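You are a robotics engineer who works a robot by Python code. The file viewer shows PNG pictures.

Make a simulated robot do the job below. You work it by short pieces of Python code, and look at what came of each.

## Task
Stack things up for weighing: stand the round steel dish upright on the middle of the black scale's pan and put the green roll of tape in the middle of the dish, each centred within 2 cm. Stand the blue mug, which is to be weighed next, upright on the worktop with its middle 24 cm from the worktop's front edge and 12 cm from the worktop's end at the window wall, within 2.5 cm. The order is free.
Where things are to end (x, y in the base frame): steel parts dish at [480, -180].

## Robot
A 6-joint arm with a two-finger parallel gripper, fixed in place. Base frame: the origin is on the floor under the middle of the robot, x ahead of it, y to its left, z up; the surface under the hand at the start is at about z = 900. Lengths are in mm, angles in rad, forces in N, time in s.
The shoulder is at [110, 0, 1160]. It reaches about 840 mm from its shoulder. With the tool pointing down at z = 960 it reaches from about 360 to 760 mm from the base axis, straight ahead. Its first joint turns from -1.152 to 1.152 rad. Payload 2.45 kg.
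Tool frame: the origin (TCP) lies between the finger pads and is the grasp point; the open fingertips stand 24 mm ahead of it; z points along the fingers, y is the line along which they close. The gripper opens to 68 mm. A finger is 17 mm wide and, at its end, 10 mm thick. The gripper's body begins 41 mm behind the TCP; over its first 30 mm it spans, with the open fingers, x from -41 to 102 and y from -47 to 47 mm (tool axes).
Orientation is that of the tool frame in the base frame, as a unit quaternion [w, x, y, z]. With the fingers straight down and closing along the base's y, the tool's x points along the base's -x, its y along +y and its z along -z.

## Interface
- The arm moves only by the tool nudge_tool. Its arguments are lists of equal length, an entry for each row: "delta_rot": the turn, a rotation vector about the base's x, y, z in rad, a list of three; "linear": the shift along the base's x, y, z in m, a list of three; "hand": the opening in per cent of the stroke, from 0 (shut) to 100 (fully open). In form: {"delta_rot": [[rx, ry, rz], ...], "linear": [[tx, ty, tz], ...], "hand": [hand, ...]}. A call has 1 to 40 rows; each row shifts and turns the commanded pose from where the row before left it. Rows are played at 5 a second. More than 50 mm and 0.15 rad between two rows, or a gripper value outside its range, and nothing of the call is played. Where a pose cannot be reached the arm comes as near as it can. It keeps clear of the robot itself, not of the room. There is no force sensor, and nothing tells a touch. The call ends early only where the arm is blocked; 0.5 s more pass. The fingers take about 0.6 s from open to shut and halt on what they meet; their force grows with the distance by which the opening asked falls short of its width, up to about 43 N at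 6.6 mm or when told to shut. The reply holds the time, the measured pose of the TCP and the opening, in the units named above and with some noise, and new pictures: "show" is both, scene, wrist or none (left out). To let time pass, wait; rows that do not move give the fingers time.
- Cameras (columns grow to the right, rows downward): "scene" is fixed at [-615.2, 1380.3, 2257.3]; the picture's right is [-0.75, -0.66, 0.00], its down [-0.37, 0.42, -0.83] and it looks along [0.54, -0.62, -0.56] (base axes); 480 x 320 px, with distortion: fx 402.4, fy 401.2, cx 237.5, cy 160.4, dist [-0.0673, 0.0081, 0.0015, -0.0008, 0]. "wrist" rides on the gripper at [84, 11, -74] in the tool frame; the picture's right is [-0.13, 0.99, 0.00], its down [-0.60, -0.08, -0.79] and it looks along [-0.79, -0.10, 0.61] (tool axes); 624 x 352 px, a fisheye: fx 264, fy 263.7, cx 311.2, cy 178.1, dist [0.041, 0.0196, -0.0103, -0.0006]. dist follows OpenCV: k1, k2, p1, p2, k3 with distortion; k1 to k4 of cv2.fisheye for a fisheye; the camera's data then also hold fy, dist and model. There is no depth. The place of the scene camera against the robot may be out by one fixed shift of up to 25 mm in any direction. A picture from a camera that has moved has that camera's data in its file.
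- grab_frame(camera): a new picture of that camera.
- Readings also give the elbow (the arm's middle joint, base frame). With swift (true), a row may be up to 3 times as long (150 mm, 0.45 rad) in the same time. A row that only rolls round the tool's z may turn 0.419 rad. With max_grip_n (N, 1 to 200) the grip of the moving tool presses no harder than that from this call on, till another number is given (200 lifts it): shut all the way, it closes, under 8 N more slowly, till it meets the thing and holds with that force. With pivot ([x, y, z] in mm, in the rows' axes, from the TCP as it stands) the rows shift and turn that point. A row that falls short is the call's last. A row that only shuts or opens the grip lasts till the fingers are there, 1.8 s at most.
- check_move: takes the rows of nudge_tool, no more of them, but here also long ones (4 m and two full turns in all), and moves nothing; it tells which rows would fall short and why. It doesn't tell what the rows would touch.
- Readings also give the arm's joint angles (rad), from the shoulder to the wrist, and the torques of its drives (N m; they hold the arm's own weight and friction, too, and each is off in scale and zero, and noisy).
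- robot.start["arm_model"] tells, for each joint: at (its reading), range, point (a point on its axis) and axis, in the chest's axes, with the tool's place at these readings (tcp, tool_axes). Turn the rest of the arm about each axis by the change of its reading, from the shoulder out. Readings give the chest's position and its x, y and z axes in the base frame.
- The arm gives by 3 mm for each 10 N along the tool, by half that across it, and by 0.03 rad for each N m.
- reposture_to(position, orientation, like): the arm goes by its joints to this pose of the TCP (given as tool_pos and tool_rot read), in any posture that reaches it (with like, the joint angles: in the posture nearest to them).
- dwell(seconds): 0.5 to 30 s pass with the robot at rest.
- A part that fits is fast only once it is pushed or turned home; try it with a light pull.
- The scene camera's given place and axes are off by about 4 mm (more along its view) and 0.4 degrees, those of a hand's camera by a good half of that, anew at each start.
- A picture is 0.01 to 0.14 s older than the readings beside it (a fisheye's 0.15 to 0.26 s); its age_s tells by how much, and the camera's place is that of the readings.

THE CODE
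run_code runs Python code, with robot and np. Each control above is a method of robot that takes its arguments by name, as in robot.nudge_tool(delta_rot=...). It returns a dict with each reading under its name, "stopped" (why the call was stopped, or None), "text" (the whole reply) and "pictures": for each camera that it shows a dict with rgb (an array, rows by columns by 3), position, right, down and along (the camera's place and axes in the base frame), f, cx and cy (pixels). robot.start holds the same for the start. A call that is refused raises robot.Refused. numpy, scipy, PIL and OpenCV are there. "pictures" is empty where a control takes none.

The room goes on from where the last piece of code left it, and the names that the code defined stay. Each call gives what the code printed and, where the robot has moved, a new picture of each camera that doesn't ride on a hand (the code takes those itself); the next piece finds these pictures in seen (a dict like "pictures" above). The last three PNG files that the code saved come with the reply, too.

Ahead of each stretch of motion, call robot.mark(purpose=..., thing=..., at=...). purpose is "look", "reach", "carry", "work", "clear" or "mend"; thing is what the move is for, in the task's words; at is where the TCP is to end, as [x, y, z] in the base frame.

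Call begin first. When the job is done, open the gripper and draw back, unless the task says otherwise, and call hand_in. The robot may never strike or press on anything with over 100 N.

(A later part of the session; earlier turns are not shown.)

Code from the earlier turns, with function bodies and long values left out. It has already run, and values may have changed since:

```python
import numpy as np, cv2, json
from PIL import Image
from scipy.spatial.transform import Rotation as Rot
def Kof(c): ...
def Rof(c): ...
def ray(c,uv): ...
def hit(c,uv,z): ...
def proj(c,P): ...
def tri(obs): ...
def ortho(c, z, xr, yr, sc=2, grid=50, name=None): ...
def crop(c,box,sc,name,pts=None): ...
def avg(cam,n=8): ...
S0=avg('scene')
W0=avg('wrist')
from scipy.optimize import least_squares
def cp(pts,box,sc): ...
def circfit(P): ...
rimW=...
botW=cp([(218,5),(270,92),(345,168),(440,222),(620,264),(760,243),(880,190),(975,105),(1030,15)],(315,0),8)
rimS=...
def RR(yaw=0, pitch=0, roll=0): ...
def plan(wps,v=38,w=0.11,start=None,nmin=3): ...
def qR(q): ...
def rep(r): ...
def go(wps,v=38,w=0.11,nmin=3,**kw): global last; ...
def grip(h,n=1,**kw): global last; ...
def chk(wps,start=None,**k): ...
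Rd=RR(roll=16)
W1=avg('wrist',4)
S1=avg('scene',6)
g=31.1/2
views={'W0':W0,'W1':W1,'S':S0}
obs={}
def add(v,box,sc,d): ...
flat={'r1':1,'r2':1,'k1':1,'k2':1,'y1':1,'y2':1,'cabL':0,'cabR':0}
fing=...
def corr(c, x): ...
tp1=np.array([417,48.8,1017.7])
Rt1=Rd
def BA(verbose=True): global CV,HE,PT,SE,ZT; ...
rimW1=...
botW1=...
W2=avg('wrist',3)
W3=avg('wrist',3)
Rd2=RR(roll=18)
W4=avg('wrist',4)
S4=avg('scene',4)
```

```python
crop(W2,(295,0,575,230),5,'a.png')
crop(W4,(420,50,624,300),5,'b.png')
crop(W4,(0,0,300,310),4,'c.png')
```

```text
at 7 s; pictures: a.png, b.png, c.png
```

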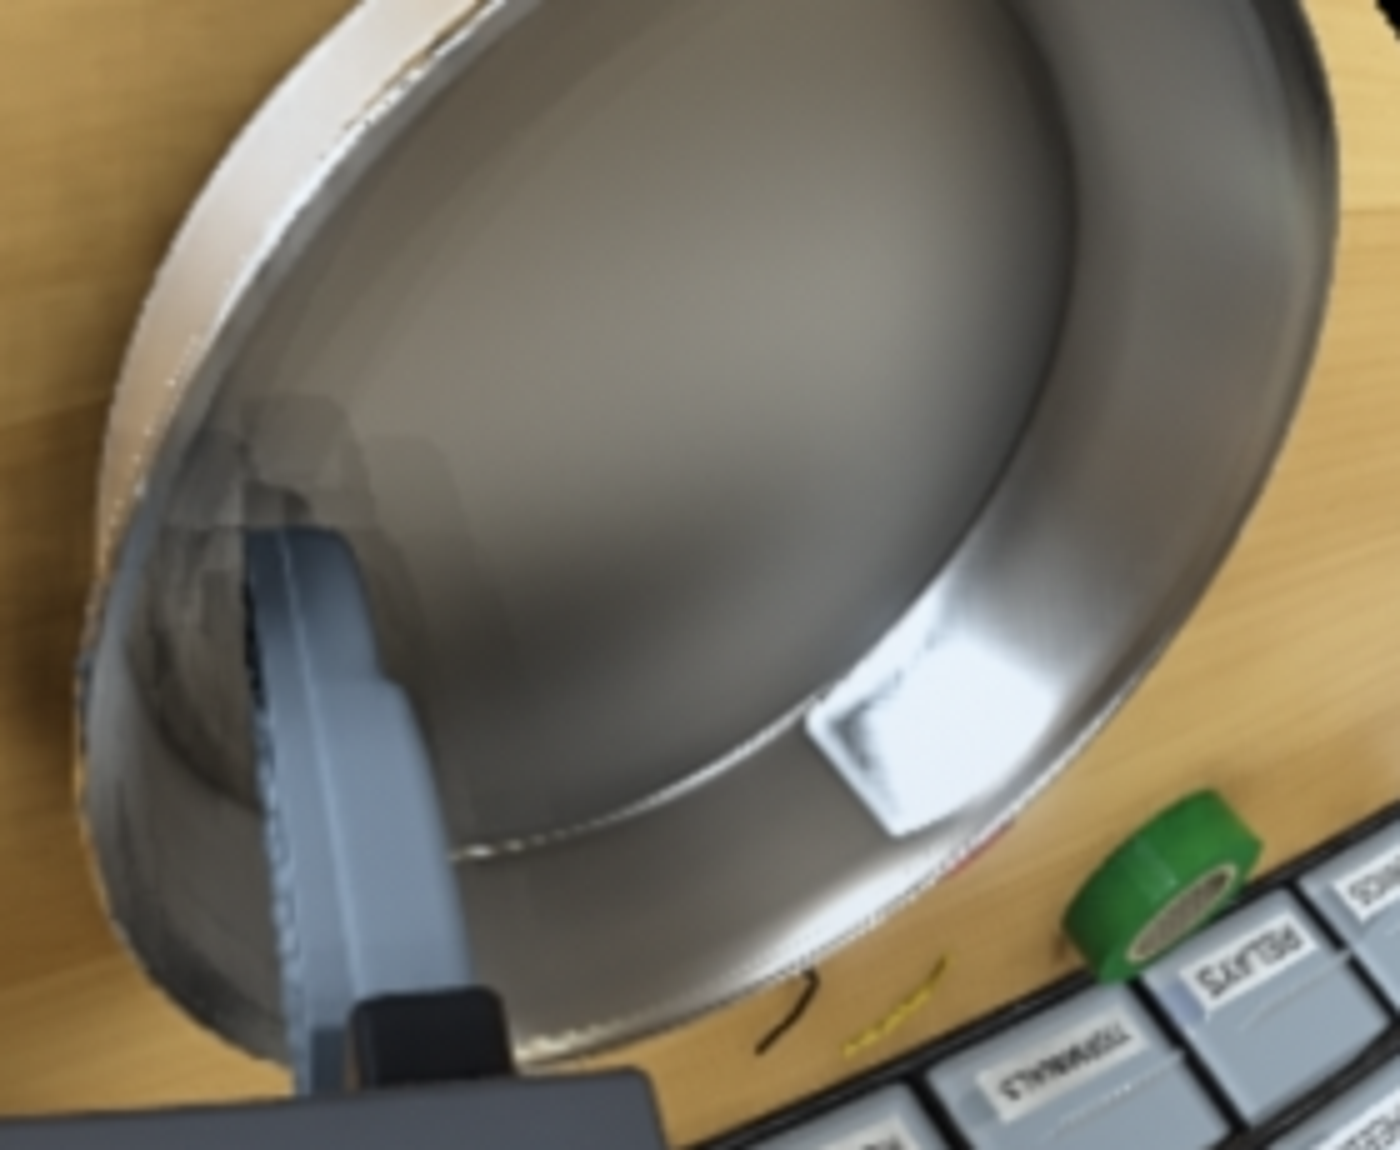

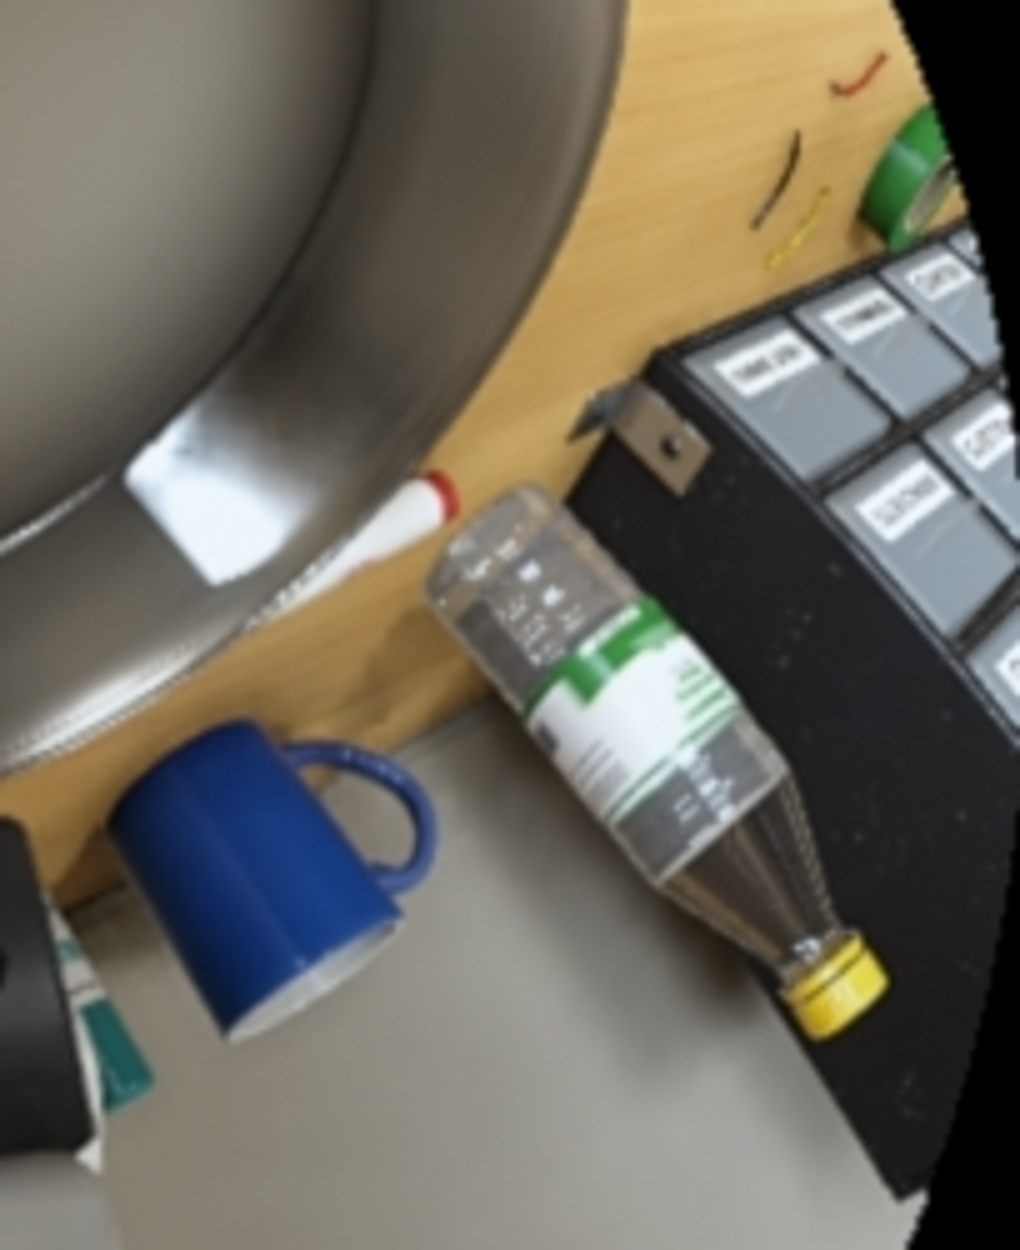

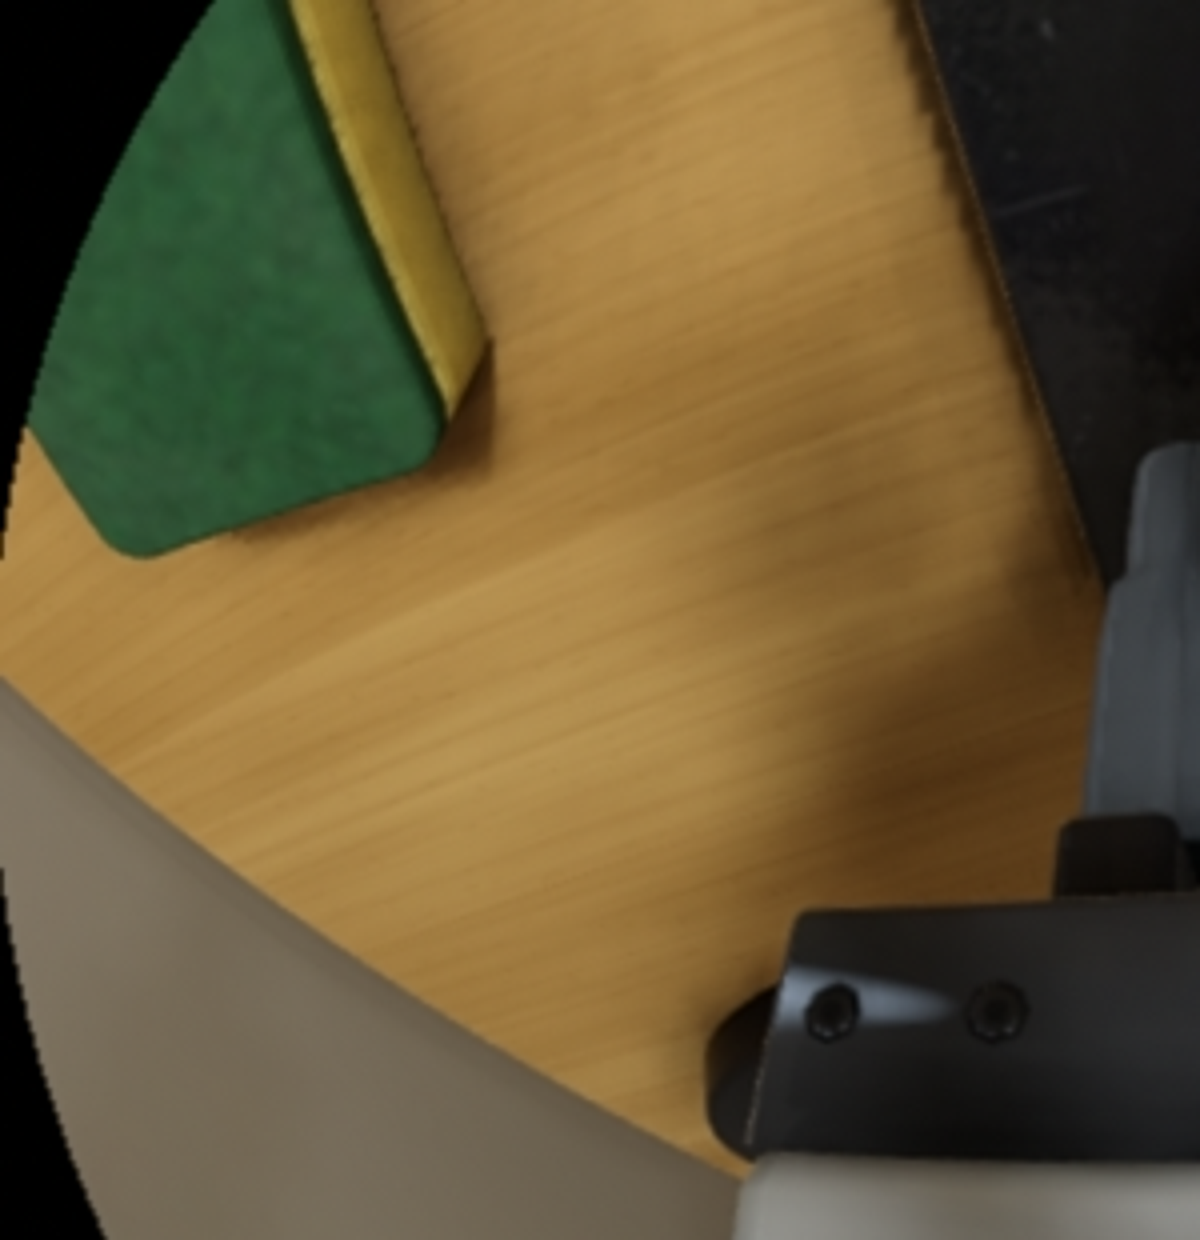

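```python
views.update(W2=W2,W4=W4)
add('W2',(295,0),5,dict(k2=(759,1051),y1=(944,960),y2=(845,1052),tape=(1181,912)))
add('W2',(0,0),2,dict(logo=(206,606),cabL=(1158,317)))
add('W4',(420,50),5,dict(r1=(833,86),r2=(885,56),k1=(797,132),k2=(755,227),y1=(827,189),y2=(769,267),cabR=(654,354),m2=(452,492)))
BA()
rimW2=cp([(1300,5),(1338,180),(1310,400),(1220,590),(1080,755),(900,900),(720,1005),(560,1057),(200,1025),(115,925),(78,780),(85,650)],(295,0),5)
botW2=cp([(1010,5),(1062,120),(1075,240),(1035,410),(940,575),(810,705),(660,800),(480,852)],(295,0),5)
outW2=cp([(360,3),(270,105),(190,220),(130,350),(100,480)],(295,0),5)
rimW4=cp([(1197,5),(1245,140),(1252,260),(1215,440),(1120,620),(990,775),(830,910),(660,1012),(500,1068)],(295,0),5)
botW4=cp([(920,5),(982,120),(1000,260),(965,420),(870,590),(740,722),(580,822),(360,875)],(295,0),5)
outW4=cp([(405,3),(290,95),(190,215),(115,350),(72,500)],(295,0),5)
def cres(c,uv,C,n,R):
    d=ray(c,uv);p=c['position'];t=((C-p)@n)/(d@n);Q=p+d*t[:,None]
    return np.linalg.norm(Q-C,axis=1)-R
ez=np.array([0,0,1.])
def f(x):
    cx,cy,z1,r1,z2,r2,r3=x;r=[]
    for v,a,b in [('W0',rimW,botW),('W1',rimW1,botW1),('W2',rimW2,botW2)]:
        r+=list(cres(CV[v],a,np.array([cx,cy,z1]),ez,r1))+list(cres(CV[v],b,np.array([cx,cy,z2]),ez,r2))
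    r+=list(cres(CV['W2'],outW2,np.array([cx,cy,ZT+1]),ez,r3))
    return r
o=least_squares(f,[417,147,935,77,903,65,66]);DM=o.x;print('dish',DM.round(1),np.std(o.fun))
def f2(x):
    C=x[:3];n=np.array([x[3],x[4],1]);n/=np.linalg.norm(n);c=CV['W4']
    return np.r_[cres(c,rimW4,C+n*(DM[2]-ZT),n,DM[3]),cres(c,botW4,C+n*(DM[4]-ZT),n,DM[5]),cres(c,outW4,C+n,n,DM[6])]
o=least_squares(f2,[480,-180,950,0,0]);print('held',o.x.round(3),np.std(o.fun));DH=o.x
wallW0=cp([(40,392),(150,520),(300,700),(450,865),(640,1052)],(10,0),5)
wallW1=cp([(60,1075),(200,1155),(340,1232),(555,1305)],(0,50),5)
wallW4=cp([(5,680),(200,842),(400,983),(600,1102),(740,1178)],(0,0),4)
scW0=cp([(335,145),(450,330),(620,580)],(10,0),5); scW1=cp([(5,685),(200,835),(380,963)],(0,50),5); scW4=cp([(917,5),(1000,280),(1080,520)],(0,0),4)
for z in [895,898,901]:
    print('wall',z,[hit(CV[v],a,z)[:,:2].round(0).tolist() for v,a in [('W0',wallW0),('W1',wallW1),('W4',wallW4)]])
for z in [905,910,915,920]:
    print('scale',z,[hit(CV[v],a,z)[:,:2].round(1).tolist() for v,a in [('W0',scW0),('W1',scW1),('W4',scW4)]])
```

```text
cost 21.48611726616312 HE [-0.2406  2.6116 -1.1492  0.0016 -0.0013 -0.0009] SE [-3.0079  9.4873 18.0458 -0.001  -0.0057  0.0023] ZT 899.4425716552386
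r1 [552.8 240.4 900. ] {'W0': [0.1, -0.0], 'W1': [0.1, 0.1], 'S': [0.3, -0.6], 'W4': [-0.1, -0.0]}
r2 [543.4 279.4 900.4] {'W0': [-0.1, -0.0], 'W1': [0.1, 0.1], 'S': [0.1, 0.2], 'W4': [-0.1, -0.0]}
k1 [570.  227.4 900.2] {'W0': [0.1, 0.0], 'W1': [-0.1, -0.0], 'S': [0.1, 0.1], 'W4': [0.2, 0.1]}
k2 [610.2 229.9 900.7] {'W0': [-0.0, -0.2], 'W1': [0.4, -0.4], 'S': [-0.1, -0.0], 'W2': [-0.2, 0.3], 'W4': [-0.3, 0.2]}
y1 [602.2 289.2 900.3] {'W0': [-0.0, 0.2], 'W1': [-0.5, 0.4], 'W2': [0.3, -0.2], 'W4': [0.2, -0.3]}
y2 [635.2 268.9 900.5] {'W0': [0.0, 0.3], 'W1': [-0.2, -0.0], 'W2': [0.1, 0.0], 'W4': [-0.0, -0.3]}
tape [603.8 372.7 917. ] {'W0': [0.1, 0.0], 'W1': [-0.3, -0.4], 'S': [-0.1, 0.1], 'W2': [0.1, 0.5]}
cabL [658.7 600.1 899.8] {'W1': [0.0, -0.5], 'W0': [0.3, 0.1], 'W2': [-0.7, 0.1]}
cabR [661.6 201.5 899.6] {'W1': [0.1, 0.2], 'S': [0.0, -0.2], 'W4': [-0.2, -0.3]}
d1 [ 388.4 -151.1  913.8] {'W1': [-0.0, 0.1], 'W0': [0.0, -0.0], 'S': [0.1, 0.5]}
zero [ 378.9 -173.3  912.6] {'W1': [0.0, 0.0], 'W0': [-0.0, -0.0]}
logo [ 552.2 -176.8  917.2] {'W1': [0.0, 1.2], 'W0': [0.2, -0.3], 'S': [-0.4, 0.0], 'W2': [-0.2, -0.2]}
btn [ 696.3 -390.5  918. ] {'W1': [-0.1, 0.0], 'W0': [0.1, 0.0]}
post [ 789.3 -391.   912.6] {'W1': [-0.0, 0.0], 'W0': [0.0, 0.0]}
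T [ 376.6 -232.2  921.7] {'W0': [-0.0, 0.0], 'S': [-0.0, 0.0]}
d2 [ 390.3 -214.7  912.1] {'W0': [-0.1, 0.0], 'S': [-0.6, 0.5]}
d3 [ 364.3 -210.   917.6] {'W0': [-0.1, 0.0], 'S': [-0.2, 0.2]}
sp1 [ 441.2 -401.3  935.4] {'W0': [0.0, -0.0], 'S': [0.0, -0.1]}
sp2 [ 456.8 -352.7  924.5] {'W0': [0.1, -0.0], 'S': [0.1, -0.3]}
sp3 [ 362.9 -331.8  924.1] {'W0': [0.0, -0.0], 'S': [0.1, -0.1]}
m1 [693.4 -53.5 914.5] {'W0': [0.0, -0.0], 'S': [-0.0, -0.1]}
m2 [680.2  80.  908.9] {'W0': [0.3, -0.4], 'S': [0.7, -0.1], 'W4': [-0.1, 0.5]}
m3 [685.   -7.3 917.5] {'W0': [0.0, -0.0], 'S': [-0.1, -0.1]}
dish [414.3 145.8 940.6  75.2 911.6  63.3  59.3] 1.095456800214347
held [ 485.531 -180.089  949.452    0.024    0.006] 0.6399468610361461
wall 895 [[[394.0, -507.0], [464.0, -498.0], [570.0, -498.0], [686.0, -502.0], [858.0, -506.0]], [[574.0, -500.0], [647.0, -505.0], [735.0, -519.0], [863.0, -503.0]], [[462.0, -504.0], [527.0, -502.0], [605.0, -501.0], [707.0, -500.0], [810.0, -501.0]]]
wall 898 [[[393.0, -501.0], [463.0, -493.0], [568.0, -493.0], [683.0, -496.0], [854.0, -501.0]], [[570.0, -492.0], [642.0, -497.0], [729.0, -510.0], [855.0, -495.0]], [[460.0, -500.0], [524.0, -498.0], [601.0, -497.0], [701.0, -496.0], [802.0, -497.0]]]
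wall 901 [[[393.0, -496.0], [462.0, -488.0], [566.0, -488.0], [680.0, -491.0], [849.0, -496.0]], [[566.0, -483.0], [637.0, -488.0], [723.0, -502.0], [847.0, -487.0]], [[459.0, -495.0], [522.0, -494.0], [597.0, -493.0], [696.0, -492.0], [795.0, -493.0]]]
scale 905 [[[376.1, -275.5], [443.7, -273.1], [548.2, -270.4]], [[427.9, -278.5], [490.9, -275.7], [557.8, -276.8]], [[426.0, -264.5], [471.6, -264.6], [524.3, -264.0]]]
scale 910 [[[375.7, -270.2], [442.2, -267.9], [545.1, -265.2]], [[425.4, -270.1], [486.7, -267.5], [551.9, -268.5]], [[425.0, -264.4], [469.3, -264.5], [520.3, -263.9]]]
scale 915 [[[375.3, -264.9], [440.8, -262.6], [542.0, -260.0]], [[422.9, -261.8], [482.6, -259.2], [546.0, -260.2]], [[424.1, -264.4], [466.9, -264.5], [516.3, -263.9]]]
scale 920 [[[374.9, -259.6], [439.3, -257.4], [538.9, -254.8]], [[420.4, -253.5], [478.5, -250.9], [540.1, -251.9]], [[423.2, -264.3], [464.5, -264.4], [512.2, -263.9]]]
at 7 s; pictures: none, as the robot has not moved
```

```python
def f(x):
    cx,cy,z1,r1,z2,r2,r3=x;r=[]
    for v,a,b in [('W0',rimW,botW),('W1',rimW1,botW1),('W2',rimW2,botW2)]:
        r+=list(cres(CV[v],a,np.array([cx,cy,z1]),ez,r1))+list(cres(CV[v],b,np.array([cx,cy,z2]),ez,r2))
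    r+=list(cres(CV['W2'],outW2,np.array([cx,cy,z2-1]),ez,r3))
    return r
o=least_squares(f,[417,147,935,77,903,65,66]);DM=o.x;print('dish',DM.round(1),np.std(o.fun)); print(o.fun.round(1))
def f2(x):
    C=x[:3];n=np.array([x[3],x[4],1]);n/=np.linalg.norm(n);c=CV['W4']
    return np.r_[cres(c,rimW4,C+n*(DM[2]-ZT),n,DM[3]),cres(c,botW4,C+n*(DM[4]-ZT),n,DM[5]),cres(c,outW4,C+n*(DM[4]-1-ZT),n,DM[6])]
o=least_squares(f2,[480,-180,950,0,0]);print('held',o.x.round(3),np.std(o.fun));DH=o.x;print(o.fun.round(1))
for z in [930,935,940,945]: print(z,circfit(hit(CV['W0'],rimW,z)),circfit(hit(CV['W1'],rimW1,z)),circfit(hit(CV['W2'],rimW2,z)),circfit(hit(CV['S'],rimS,z)))
for z in [902,906,910,914]: print(z,circfit(hit(CV['W0'],botW,z)),circfit(hit(CV['W1'],botW1,z)),circfit(hit(CV['W2'],botW2,z)))
th=np.linspace(0,2*np.pi,80)
def circ(C,n,R):
    a=np.cross(n,[0,1,0]);a/=np.linalg.norm(a);b=np.cross(n,a);return C+R*(np.outer(np.cos(th),a)+np.outer(np.sin(th),b))
n=np.array([DH[3],DH[4],1]);n/=np.linalg.norm(n)
crop(W4,(295,0,575,230),5,'a.png',proj(CV['W4'],np.vstack([circ(DH[:3]+n*(DM[2]-ZT),n,DM[3]),circ(DH[:3]+n*(DM[4]-ZT),n,DM[5])])))
crop(S4,(250,130,310,190),16,'b.png',proj(CV['S'],np.vstack([circ(DH[:3]+n*(DM[2]-ZT),n,DM[3])])))
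crop(W2,(295,0,575,230),5,'c.png',proj(CV['W2'],np.vstack([circ(np.r_[DM[:2],DM[2]],ez,DM[3]),circ(np.r_[DM[:2],DM[4]],ez,DM[5])])))
```

```text
dish [414.3 145.8 940.6  75.3 911.6  63.3  63.9] 1.065670326223872
[-0.8  0.3  0.3  0.9  0.5  0.4  0.5  0.5  0.8  0.2 -0.2  0.9  0.6  0.5
 -0.1  0.3  0.2  0.9  0.7  0.   1.3  0.9  0.3  0.2  0.4  0.9 -0.9 -0.4
 -0.5 -1.1 -2.1 -1.4 -1.5 -1.2  0.6  1.3  1.2  0.4 -0.7 -1.1 -1.1 -0.2
 -0.8 -1.5 -0.3  0.1  2.7  4.3  1.4 -2.  -1.7 -2.7 -0.8 -0.9 -0.8 -0.7
 -0.6 -0.4  0.2  0.4  0.8  0.3  0.3 -0.3  0.4 -0.3 -0.2 -0.   0.2]
held [ 485.12  -180.04   949.22     0.017    0.004] 0.5590779097557848
[ 0.4 -0.5 -0.5  0.6  0.6 -0.3 -0.8 -0.1 -0.8  1.  -0.1 -0.4 -0.5  0.2
  0.4  0.9  1.2  0.3  0.1 -0.1 -0.2 -0.2]
930 [417.8 149.1  77.8   0.3] [419.7 152.1  80.1   0.5] [425.6 160.   86.6   1.7] [422.  135.4  77.2   1. ]
935 [416.6 147.6  76.4   0.3] [417.1 148.6  77.6   0.5] [419.8 154.   81.2   1.6] [418.1 140.1  76.9   1. ]
940 [415.5 146.1  75.1   0.3] [414.5 145.2  75.2   0.5] [414.  147.9  75.9   1.5] [414.2 144.9  76.6   1. ]
945 [414.4 144.6  73.8   0.3] [411.8 141.7  72.8   0.4] [408.2 141.9  70.6   1.4] [410.3 149.6  76.3   1. ]
902 [415.8 148.4  66.    0.3] [419.3 150.9  65.9   0.8] [423.1 155.1  68.6   0.2]
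906 [414.9 147.3  65.2   0.3] [417.5 148.5  64.5   0.8] [419.7 151.7  66.1   0.1]
910 [414.1 146.2  64.4   0.3] [415.7 146.2  63.1   0.8] [416.4 148.4  63.6   0.1]
914 [413.3 145.2  63.6   0.3] [414.  143.8  61.8   0.8] [413.  145.   61.1   0.1]
at 7 s; pictures: a.png, b.png, c.png
```

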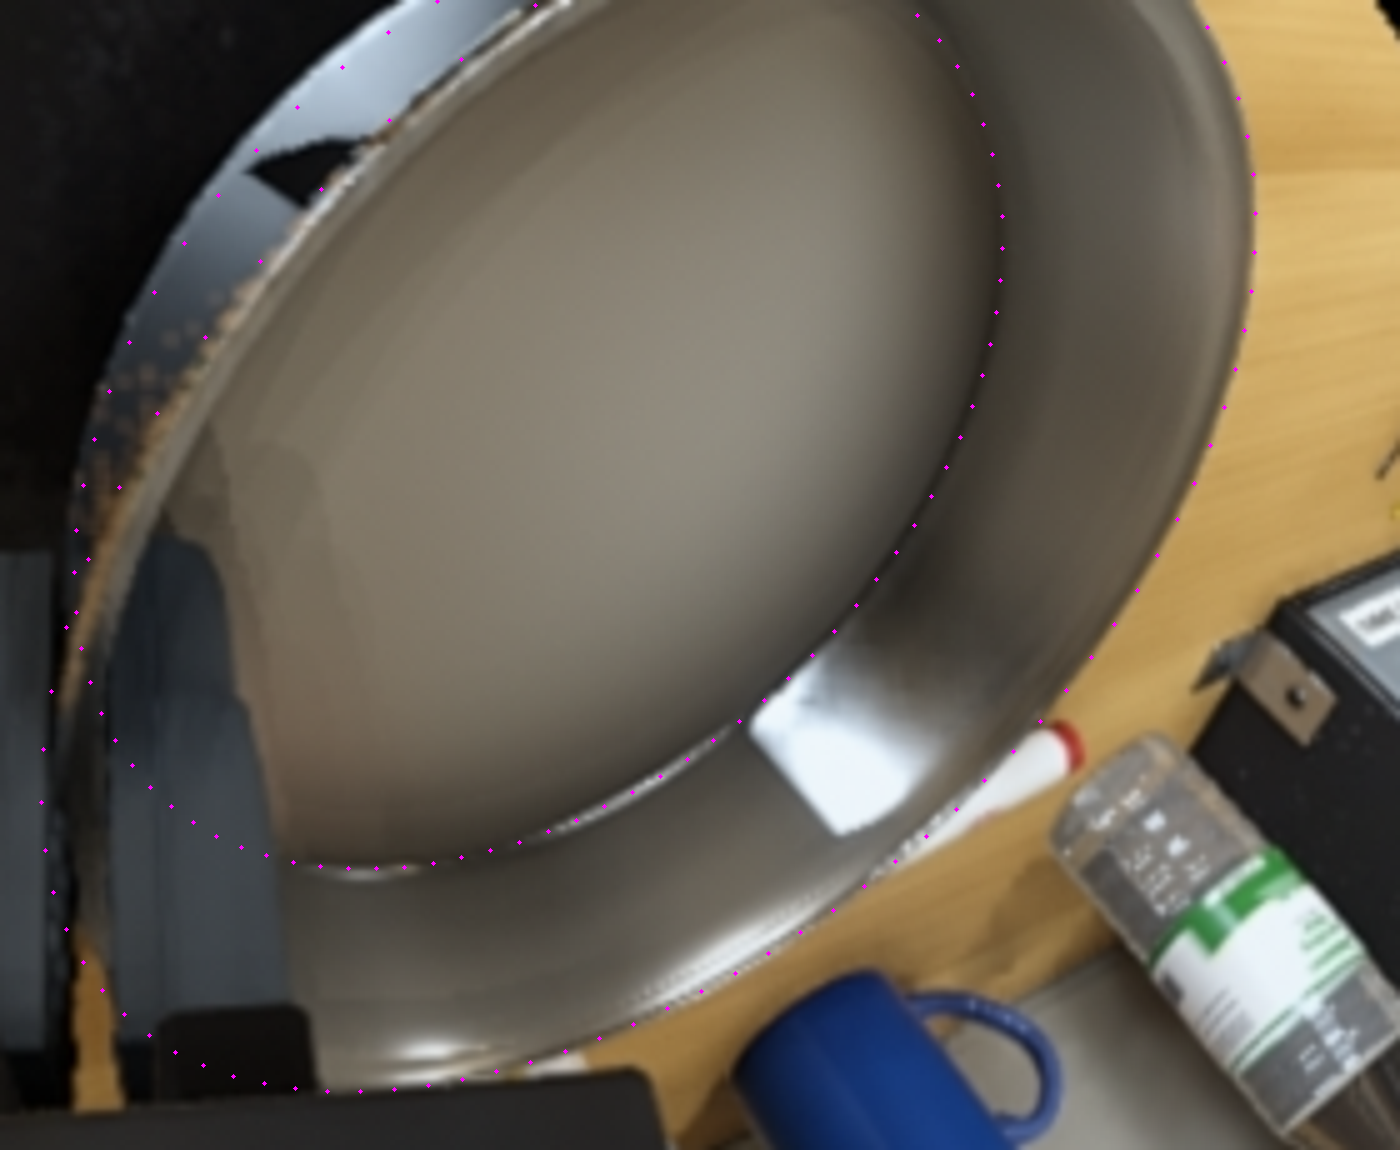

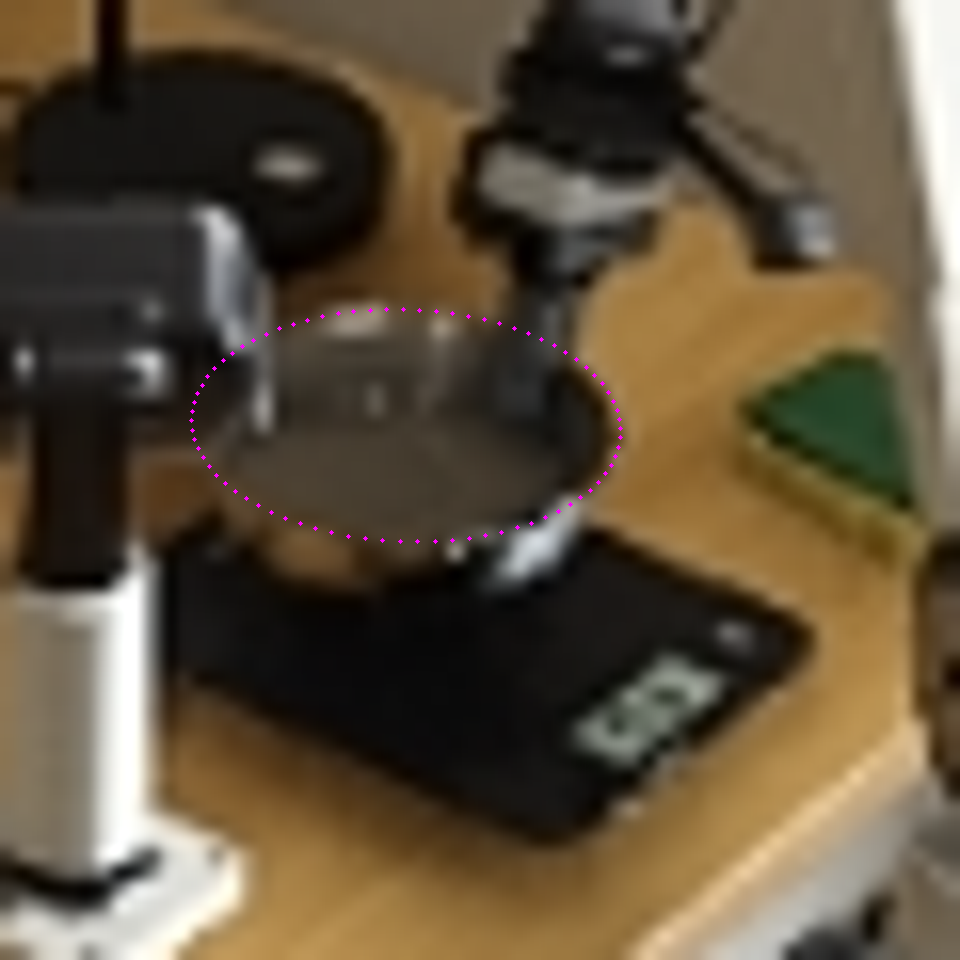

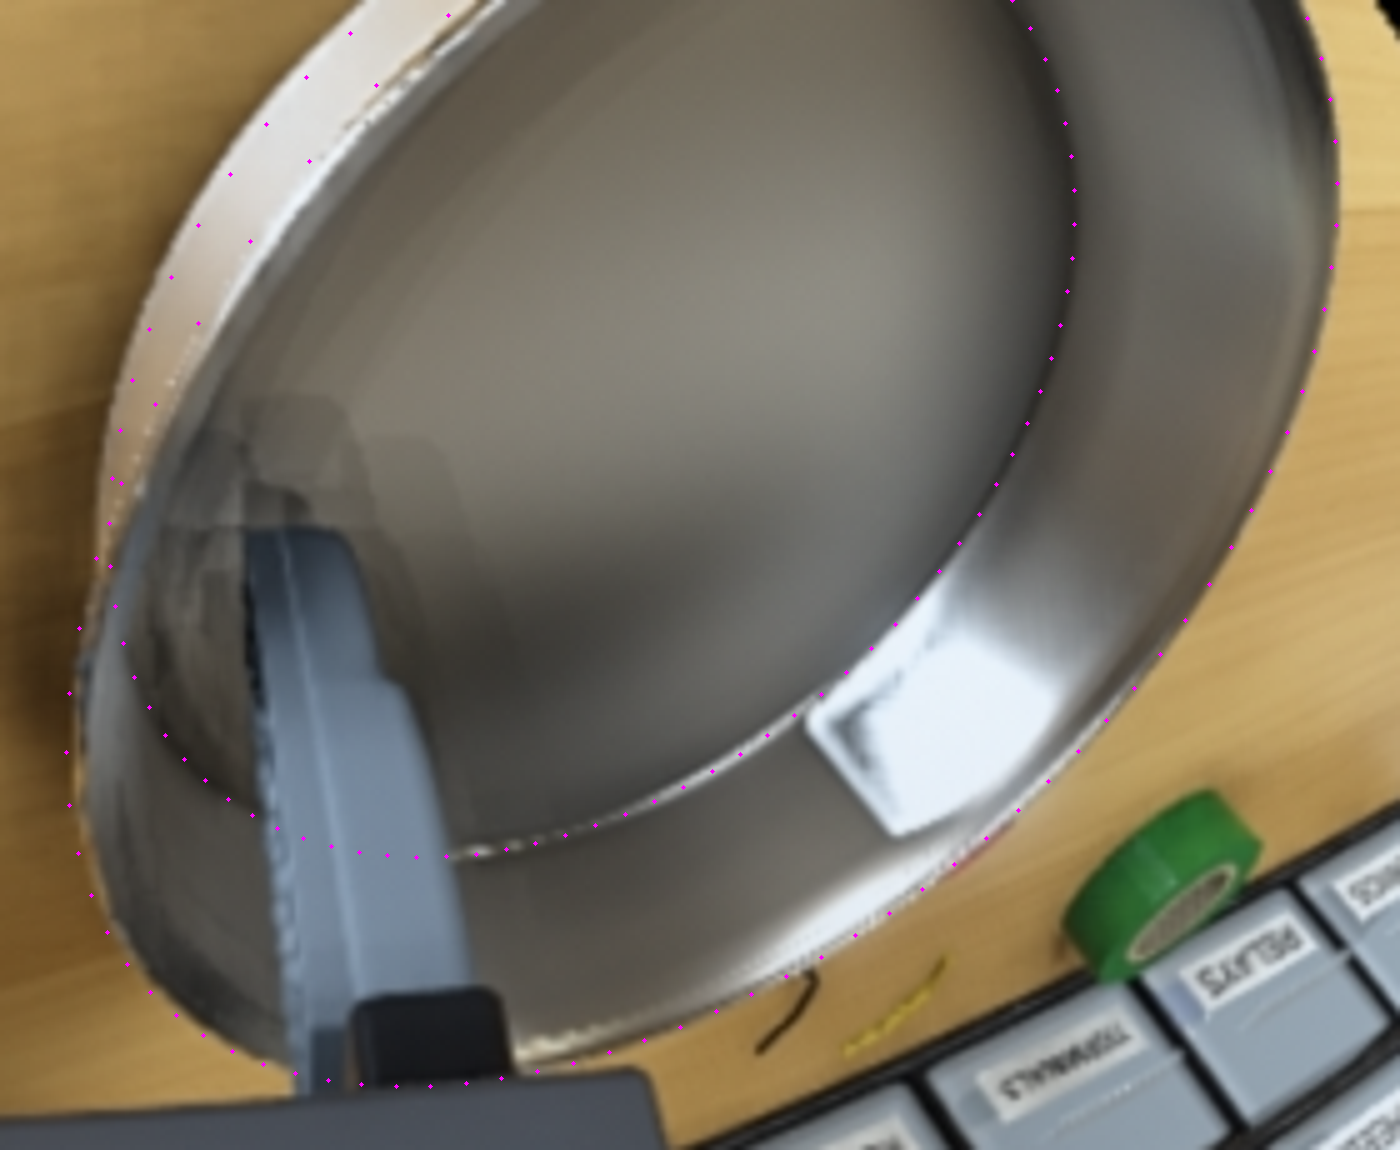

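```python
robot.mark(purpose='carry',thing='round steel dish',at=[476,-250,952])
go([([476,-250,952],RR(pitch=0.5,roll=18.3),0)],v=14)
W5=avg('wrist',3); S5=avg('scene',4)
Image.fromarray(W5['rgb']).resize((1248,704),Image.LANCZOS).save('a.png')
crop(S5,(250,130,310,190),16,'b.png')
```

```text
t 8.3 stopped None pos [477.1, -251.7, 955.2] cmd [ 476. -250.  952.] roterr [0.004 0.004 0.006] grip 3.5
  q [0.698, 0.759, 0.0, 1.7, 0.312, 0.918, -0.922] tau [-0.67, -9.67, 0.44, -3.4, 0.34, -0.02, -0.01]
at 8 s; pictures: scene, a.png, b.png
```

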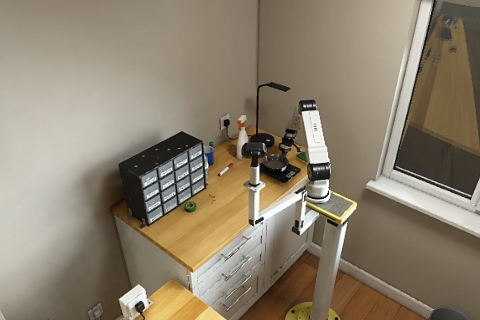

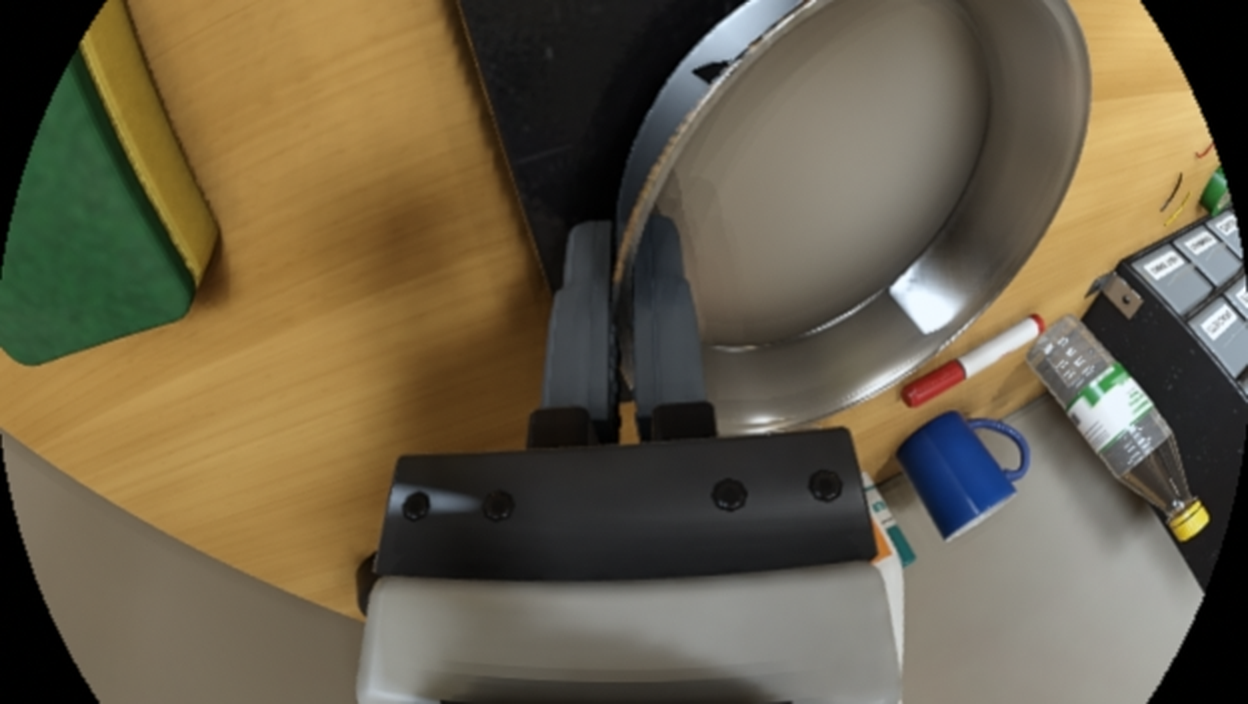

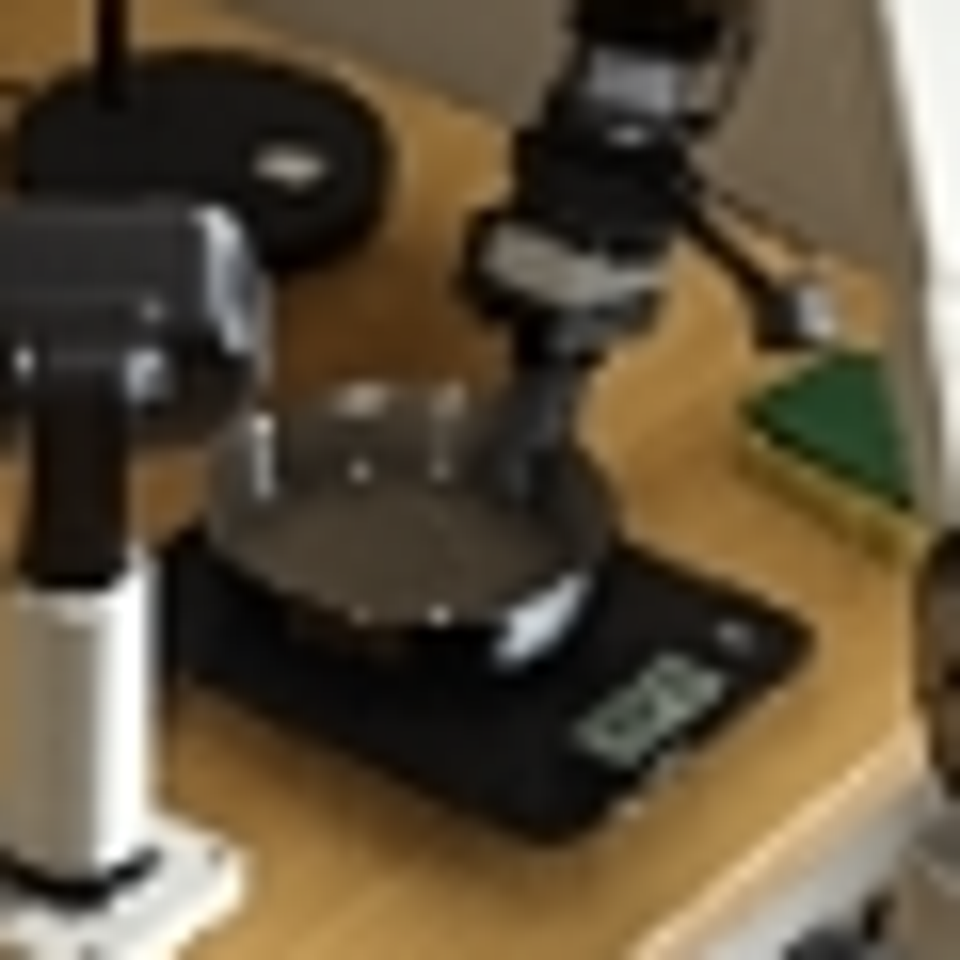

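```python
tT0=cp([(1115,490),(1090,590),(1010,660),(900,697),(820,660),(800,590),(1040,410),(1095,440)],(420,55),10)
tB0=cp([(960,342),(870,385),(790,460),(760,530)],(420,55),10)
tT1=cp([(970,220),(940,300),(860,385),(775,425),(745,385)],(400,100),8)
tB1=cp([(865,122),(780,170),(710,255),(685,320)],(400,100),8)
def f(x):
    cx,cy,z1,r=x
    return np.r_[cres(CV['W0'],tT0,np.array([cx,cy,z1]),ez,r),cres(CV['W1'],tT1,np.array([cx,cy,z1]),ez,r),cres(CV['W0'],tB0,np.array([cx,cy,ZT+.5]),ez,r),cres(CV['W1'],tB1,np.array([cx,cy,ZT+.5]),ez,r)]
o=least_squares(f,[604,372,918,28]);print('tape',o.x.round(1),o.fun.round(1))
cS=dict(CV['S']); cS['rgb']=np.mean([S0['rgb'],S1['rgb'],S4['rgb'],S5['rgb']],0).astype(np.uint8)
ortho(cS,ZT,(230,400),(200,700),2.8,grid=20,name='a.png')
cS['rgb']=S5['rgb']
ortho(cS,ZT,(230,950),(-560,100),1.5,grid=50,name='b.png')
crop(cS,(180,215,270,285),14,'c.png',proj(cS,[[305,y,ZT] for y in range(150,650,40)]))
Rt_=RR(pitch=15)
e=chk([([476,-263,995],Rd2,40),([495,-120,1055],RR(pitch=5,roll=10),60),([555,300,1045],Rt_,100),([578,372,1008],Rt_,100)])
chk([([599.5,372.5,928],Rt_,100)],start=e)
```

```text
tape [603.8 372.2 918.9  31. ] [-0.8  0.7 -0.9 -0.8 -0.4  2.4  1.1 -0.3 -1.1  0.2  1.2  1.  -0.7  1.
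 -1.5 -0.8 -0.2  0.6  0.4 -0.7 -0.3]
21 every row is in reach
5 every row is in reach
at 8 s; pictures: scene, a.png, b.png, c.png
```

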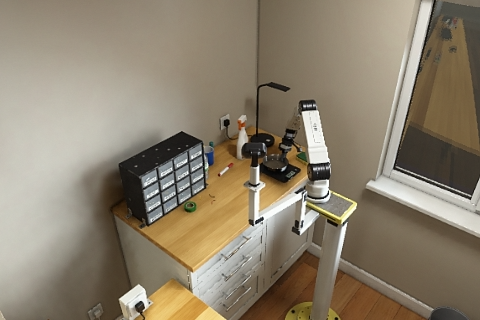

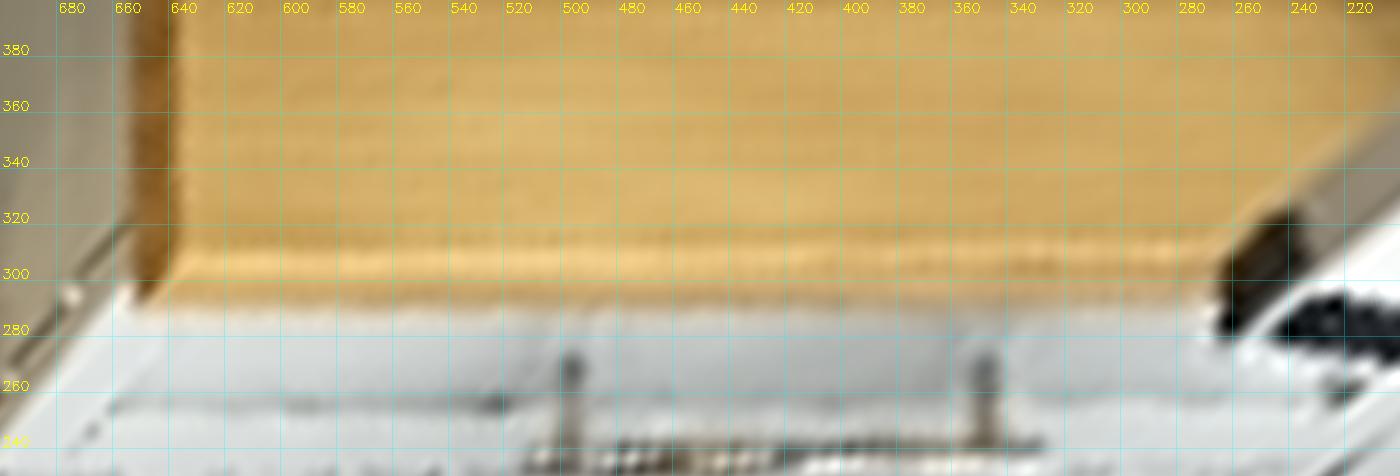

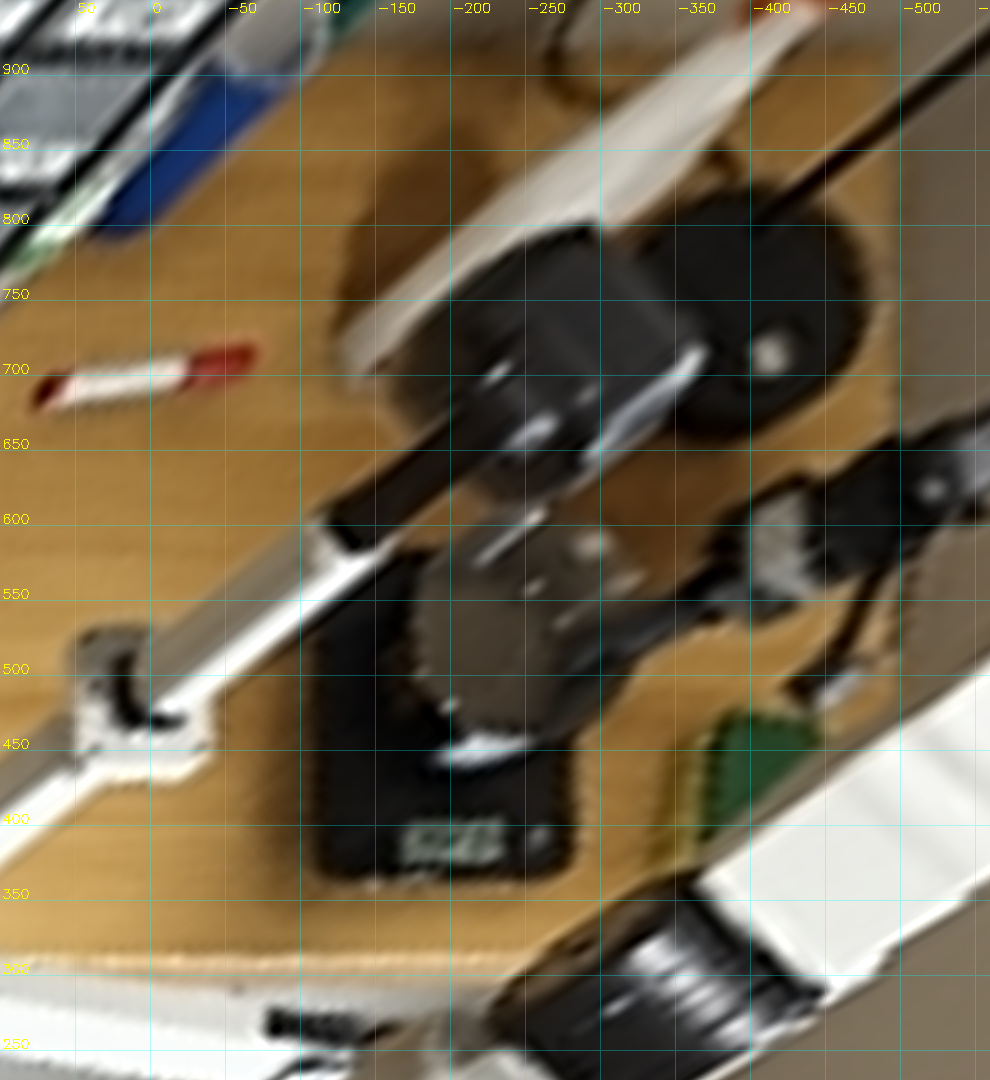

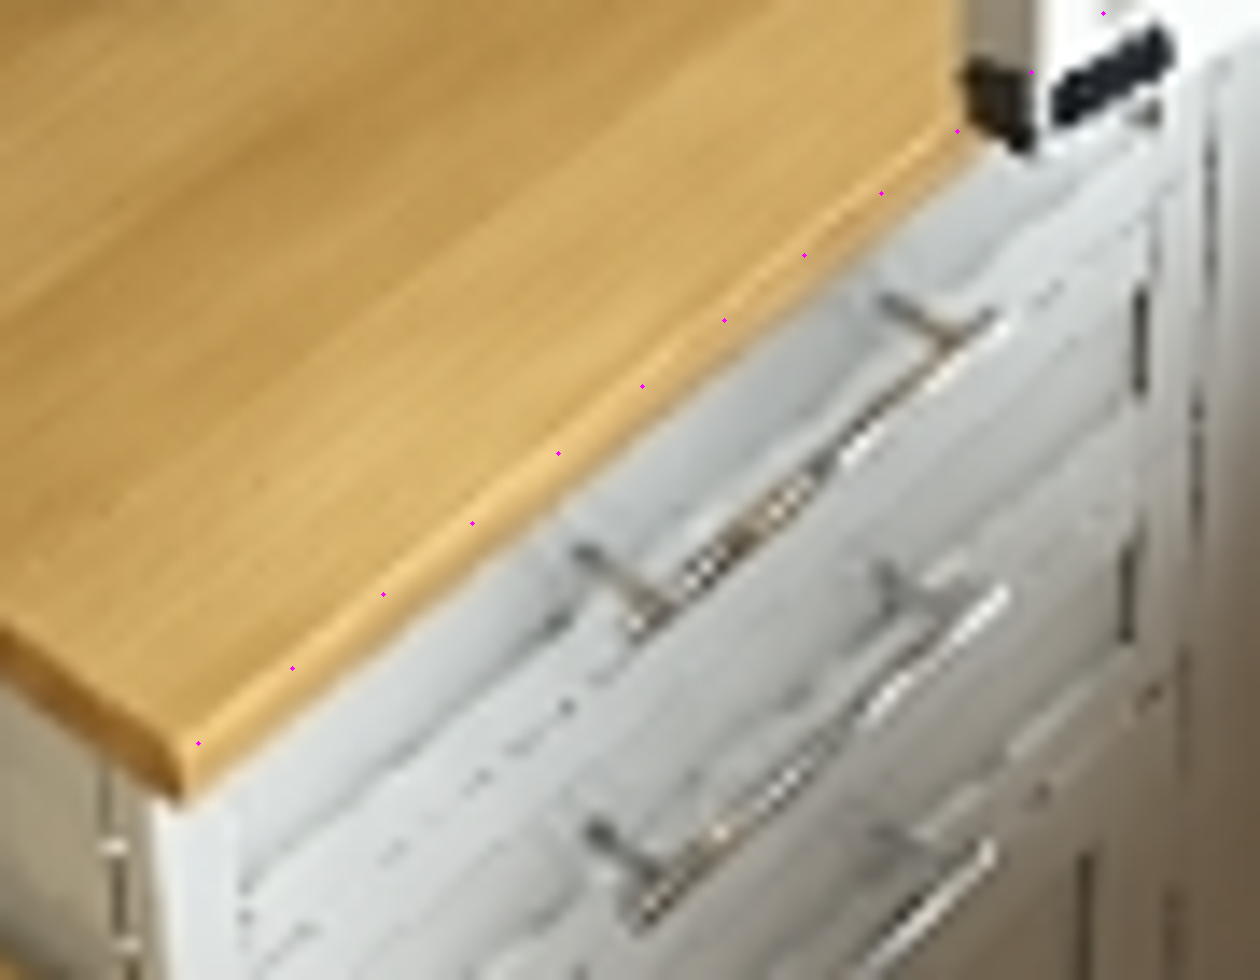

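```python
robot.mark(purpose='clear',thing='round steel dish',at=[476,-263,995])
grip(36)
robot.mark(purpose='reach',thing='green roll of tape',at=[599.5,372.5,928])
go([([476,-263,997],Rd2,38),([492,-130,1055],RR(pitch=5,roll=10),60),([555,290,1045],Rt_,100),([582,372,993],Rt_,100)],v=44)
W6=avg('wrist',4); S6=avg('scene',6)
Image.fromarray(W6['rgb']).resize((1248,704),Image.LANCZOS).save('a.png')
C6=corr(W6,HE)
cS['rgb']=S6['rgb']
crop(S6,(250,130,310,190),16,'b.png',proj(cS,circ(np.array([480,-180,957]),ez,75.3)))
crop(W6,(200,0,440,230),5,'c.png',proj(C6,circ(np.array([603.8,372.2,918.9]),ez,31)))
```

```text
t 9.1 stopped None pos [476.8, -250.2, 953.3] cmd [ 476. -250.  952.] roterr [ 0.     0.001 -0.001] grip 24.5
  q [0.698, 0.759, 0.0, 1.705, 0.316, 0.904, -0.923] tau [-0.65, -10.37, 0.48, -3.58, 0.13, 0.33, 0.0]
t 13.6 stopped None pos [579.9, 371.6, 991.9] cmd [582. 372. 993.] roterr [-0.     0.005  0.002] grip 67.2
  q [-0.719, 0.901, 0.0, 1.274, -0.239, 0.784, 0.873] tau [-0.88, -13.29, 0.51, -4.25, -0.11, -0.16, 0.03]
at 14 s; pictures: scene, a.png, b.png, c.png
```

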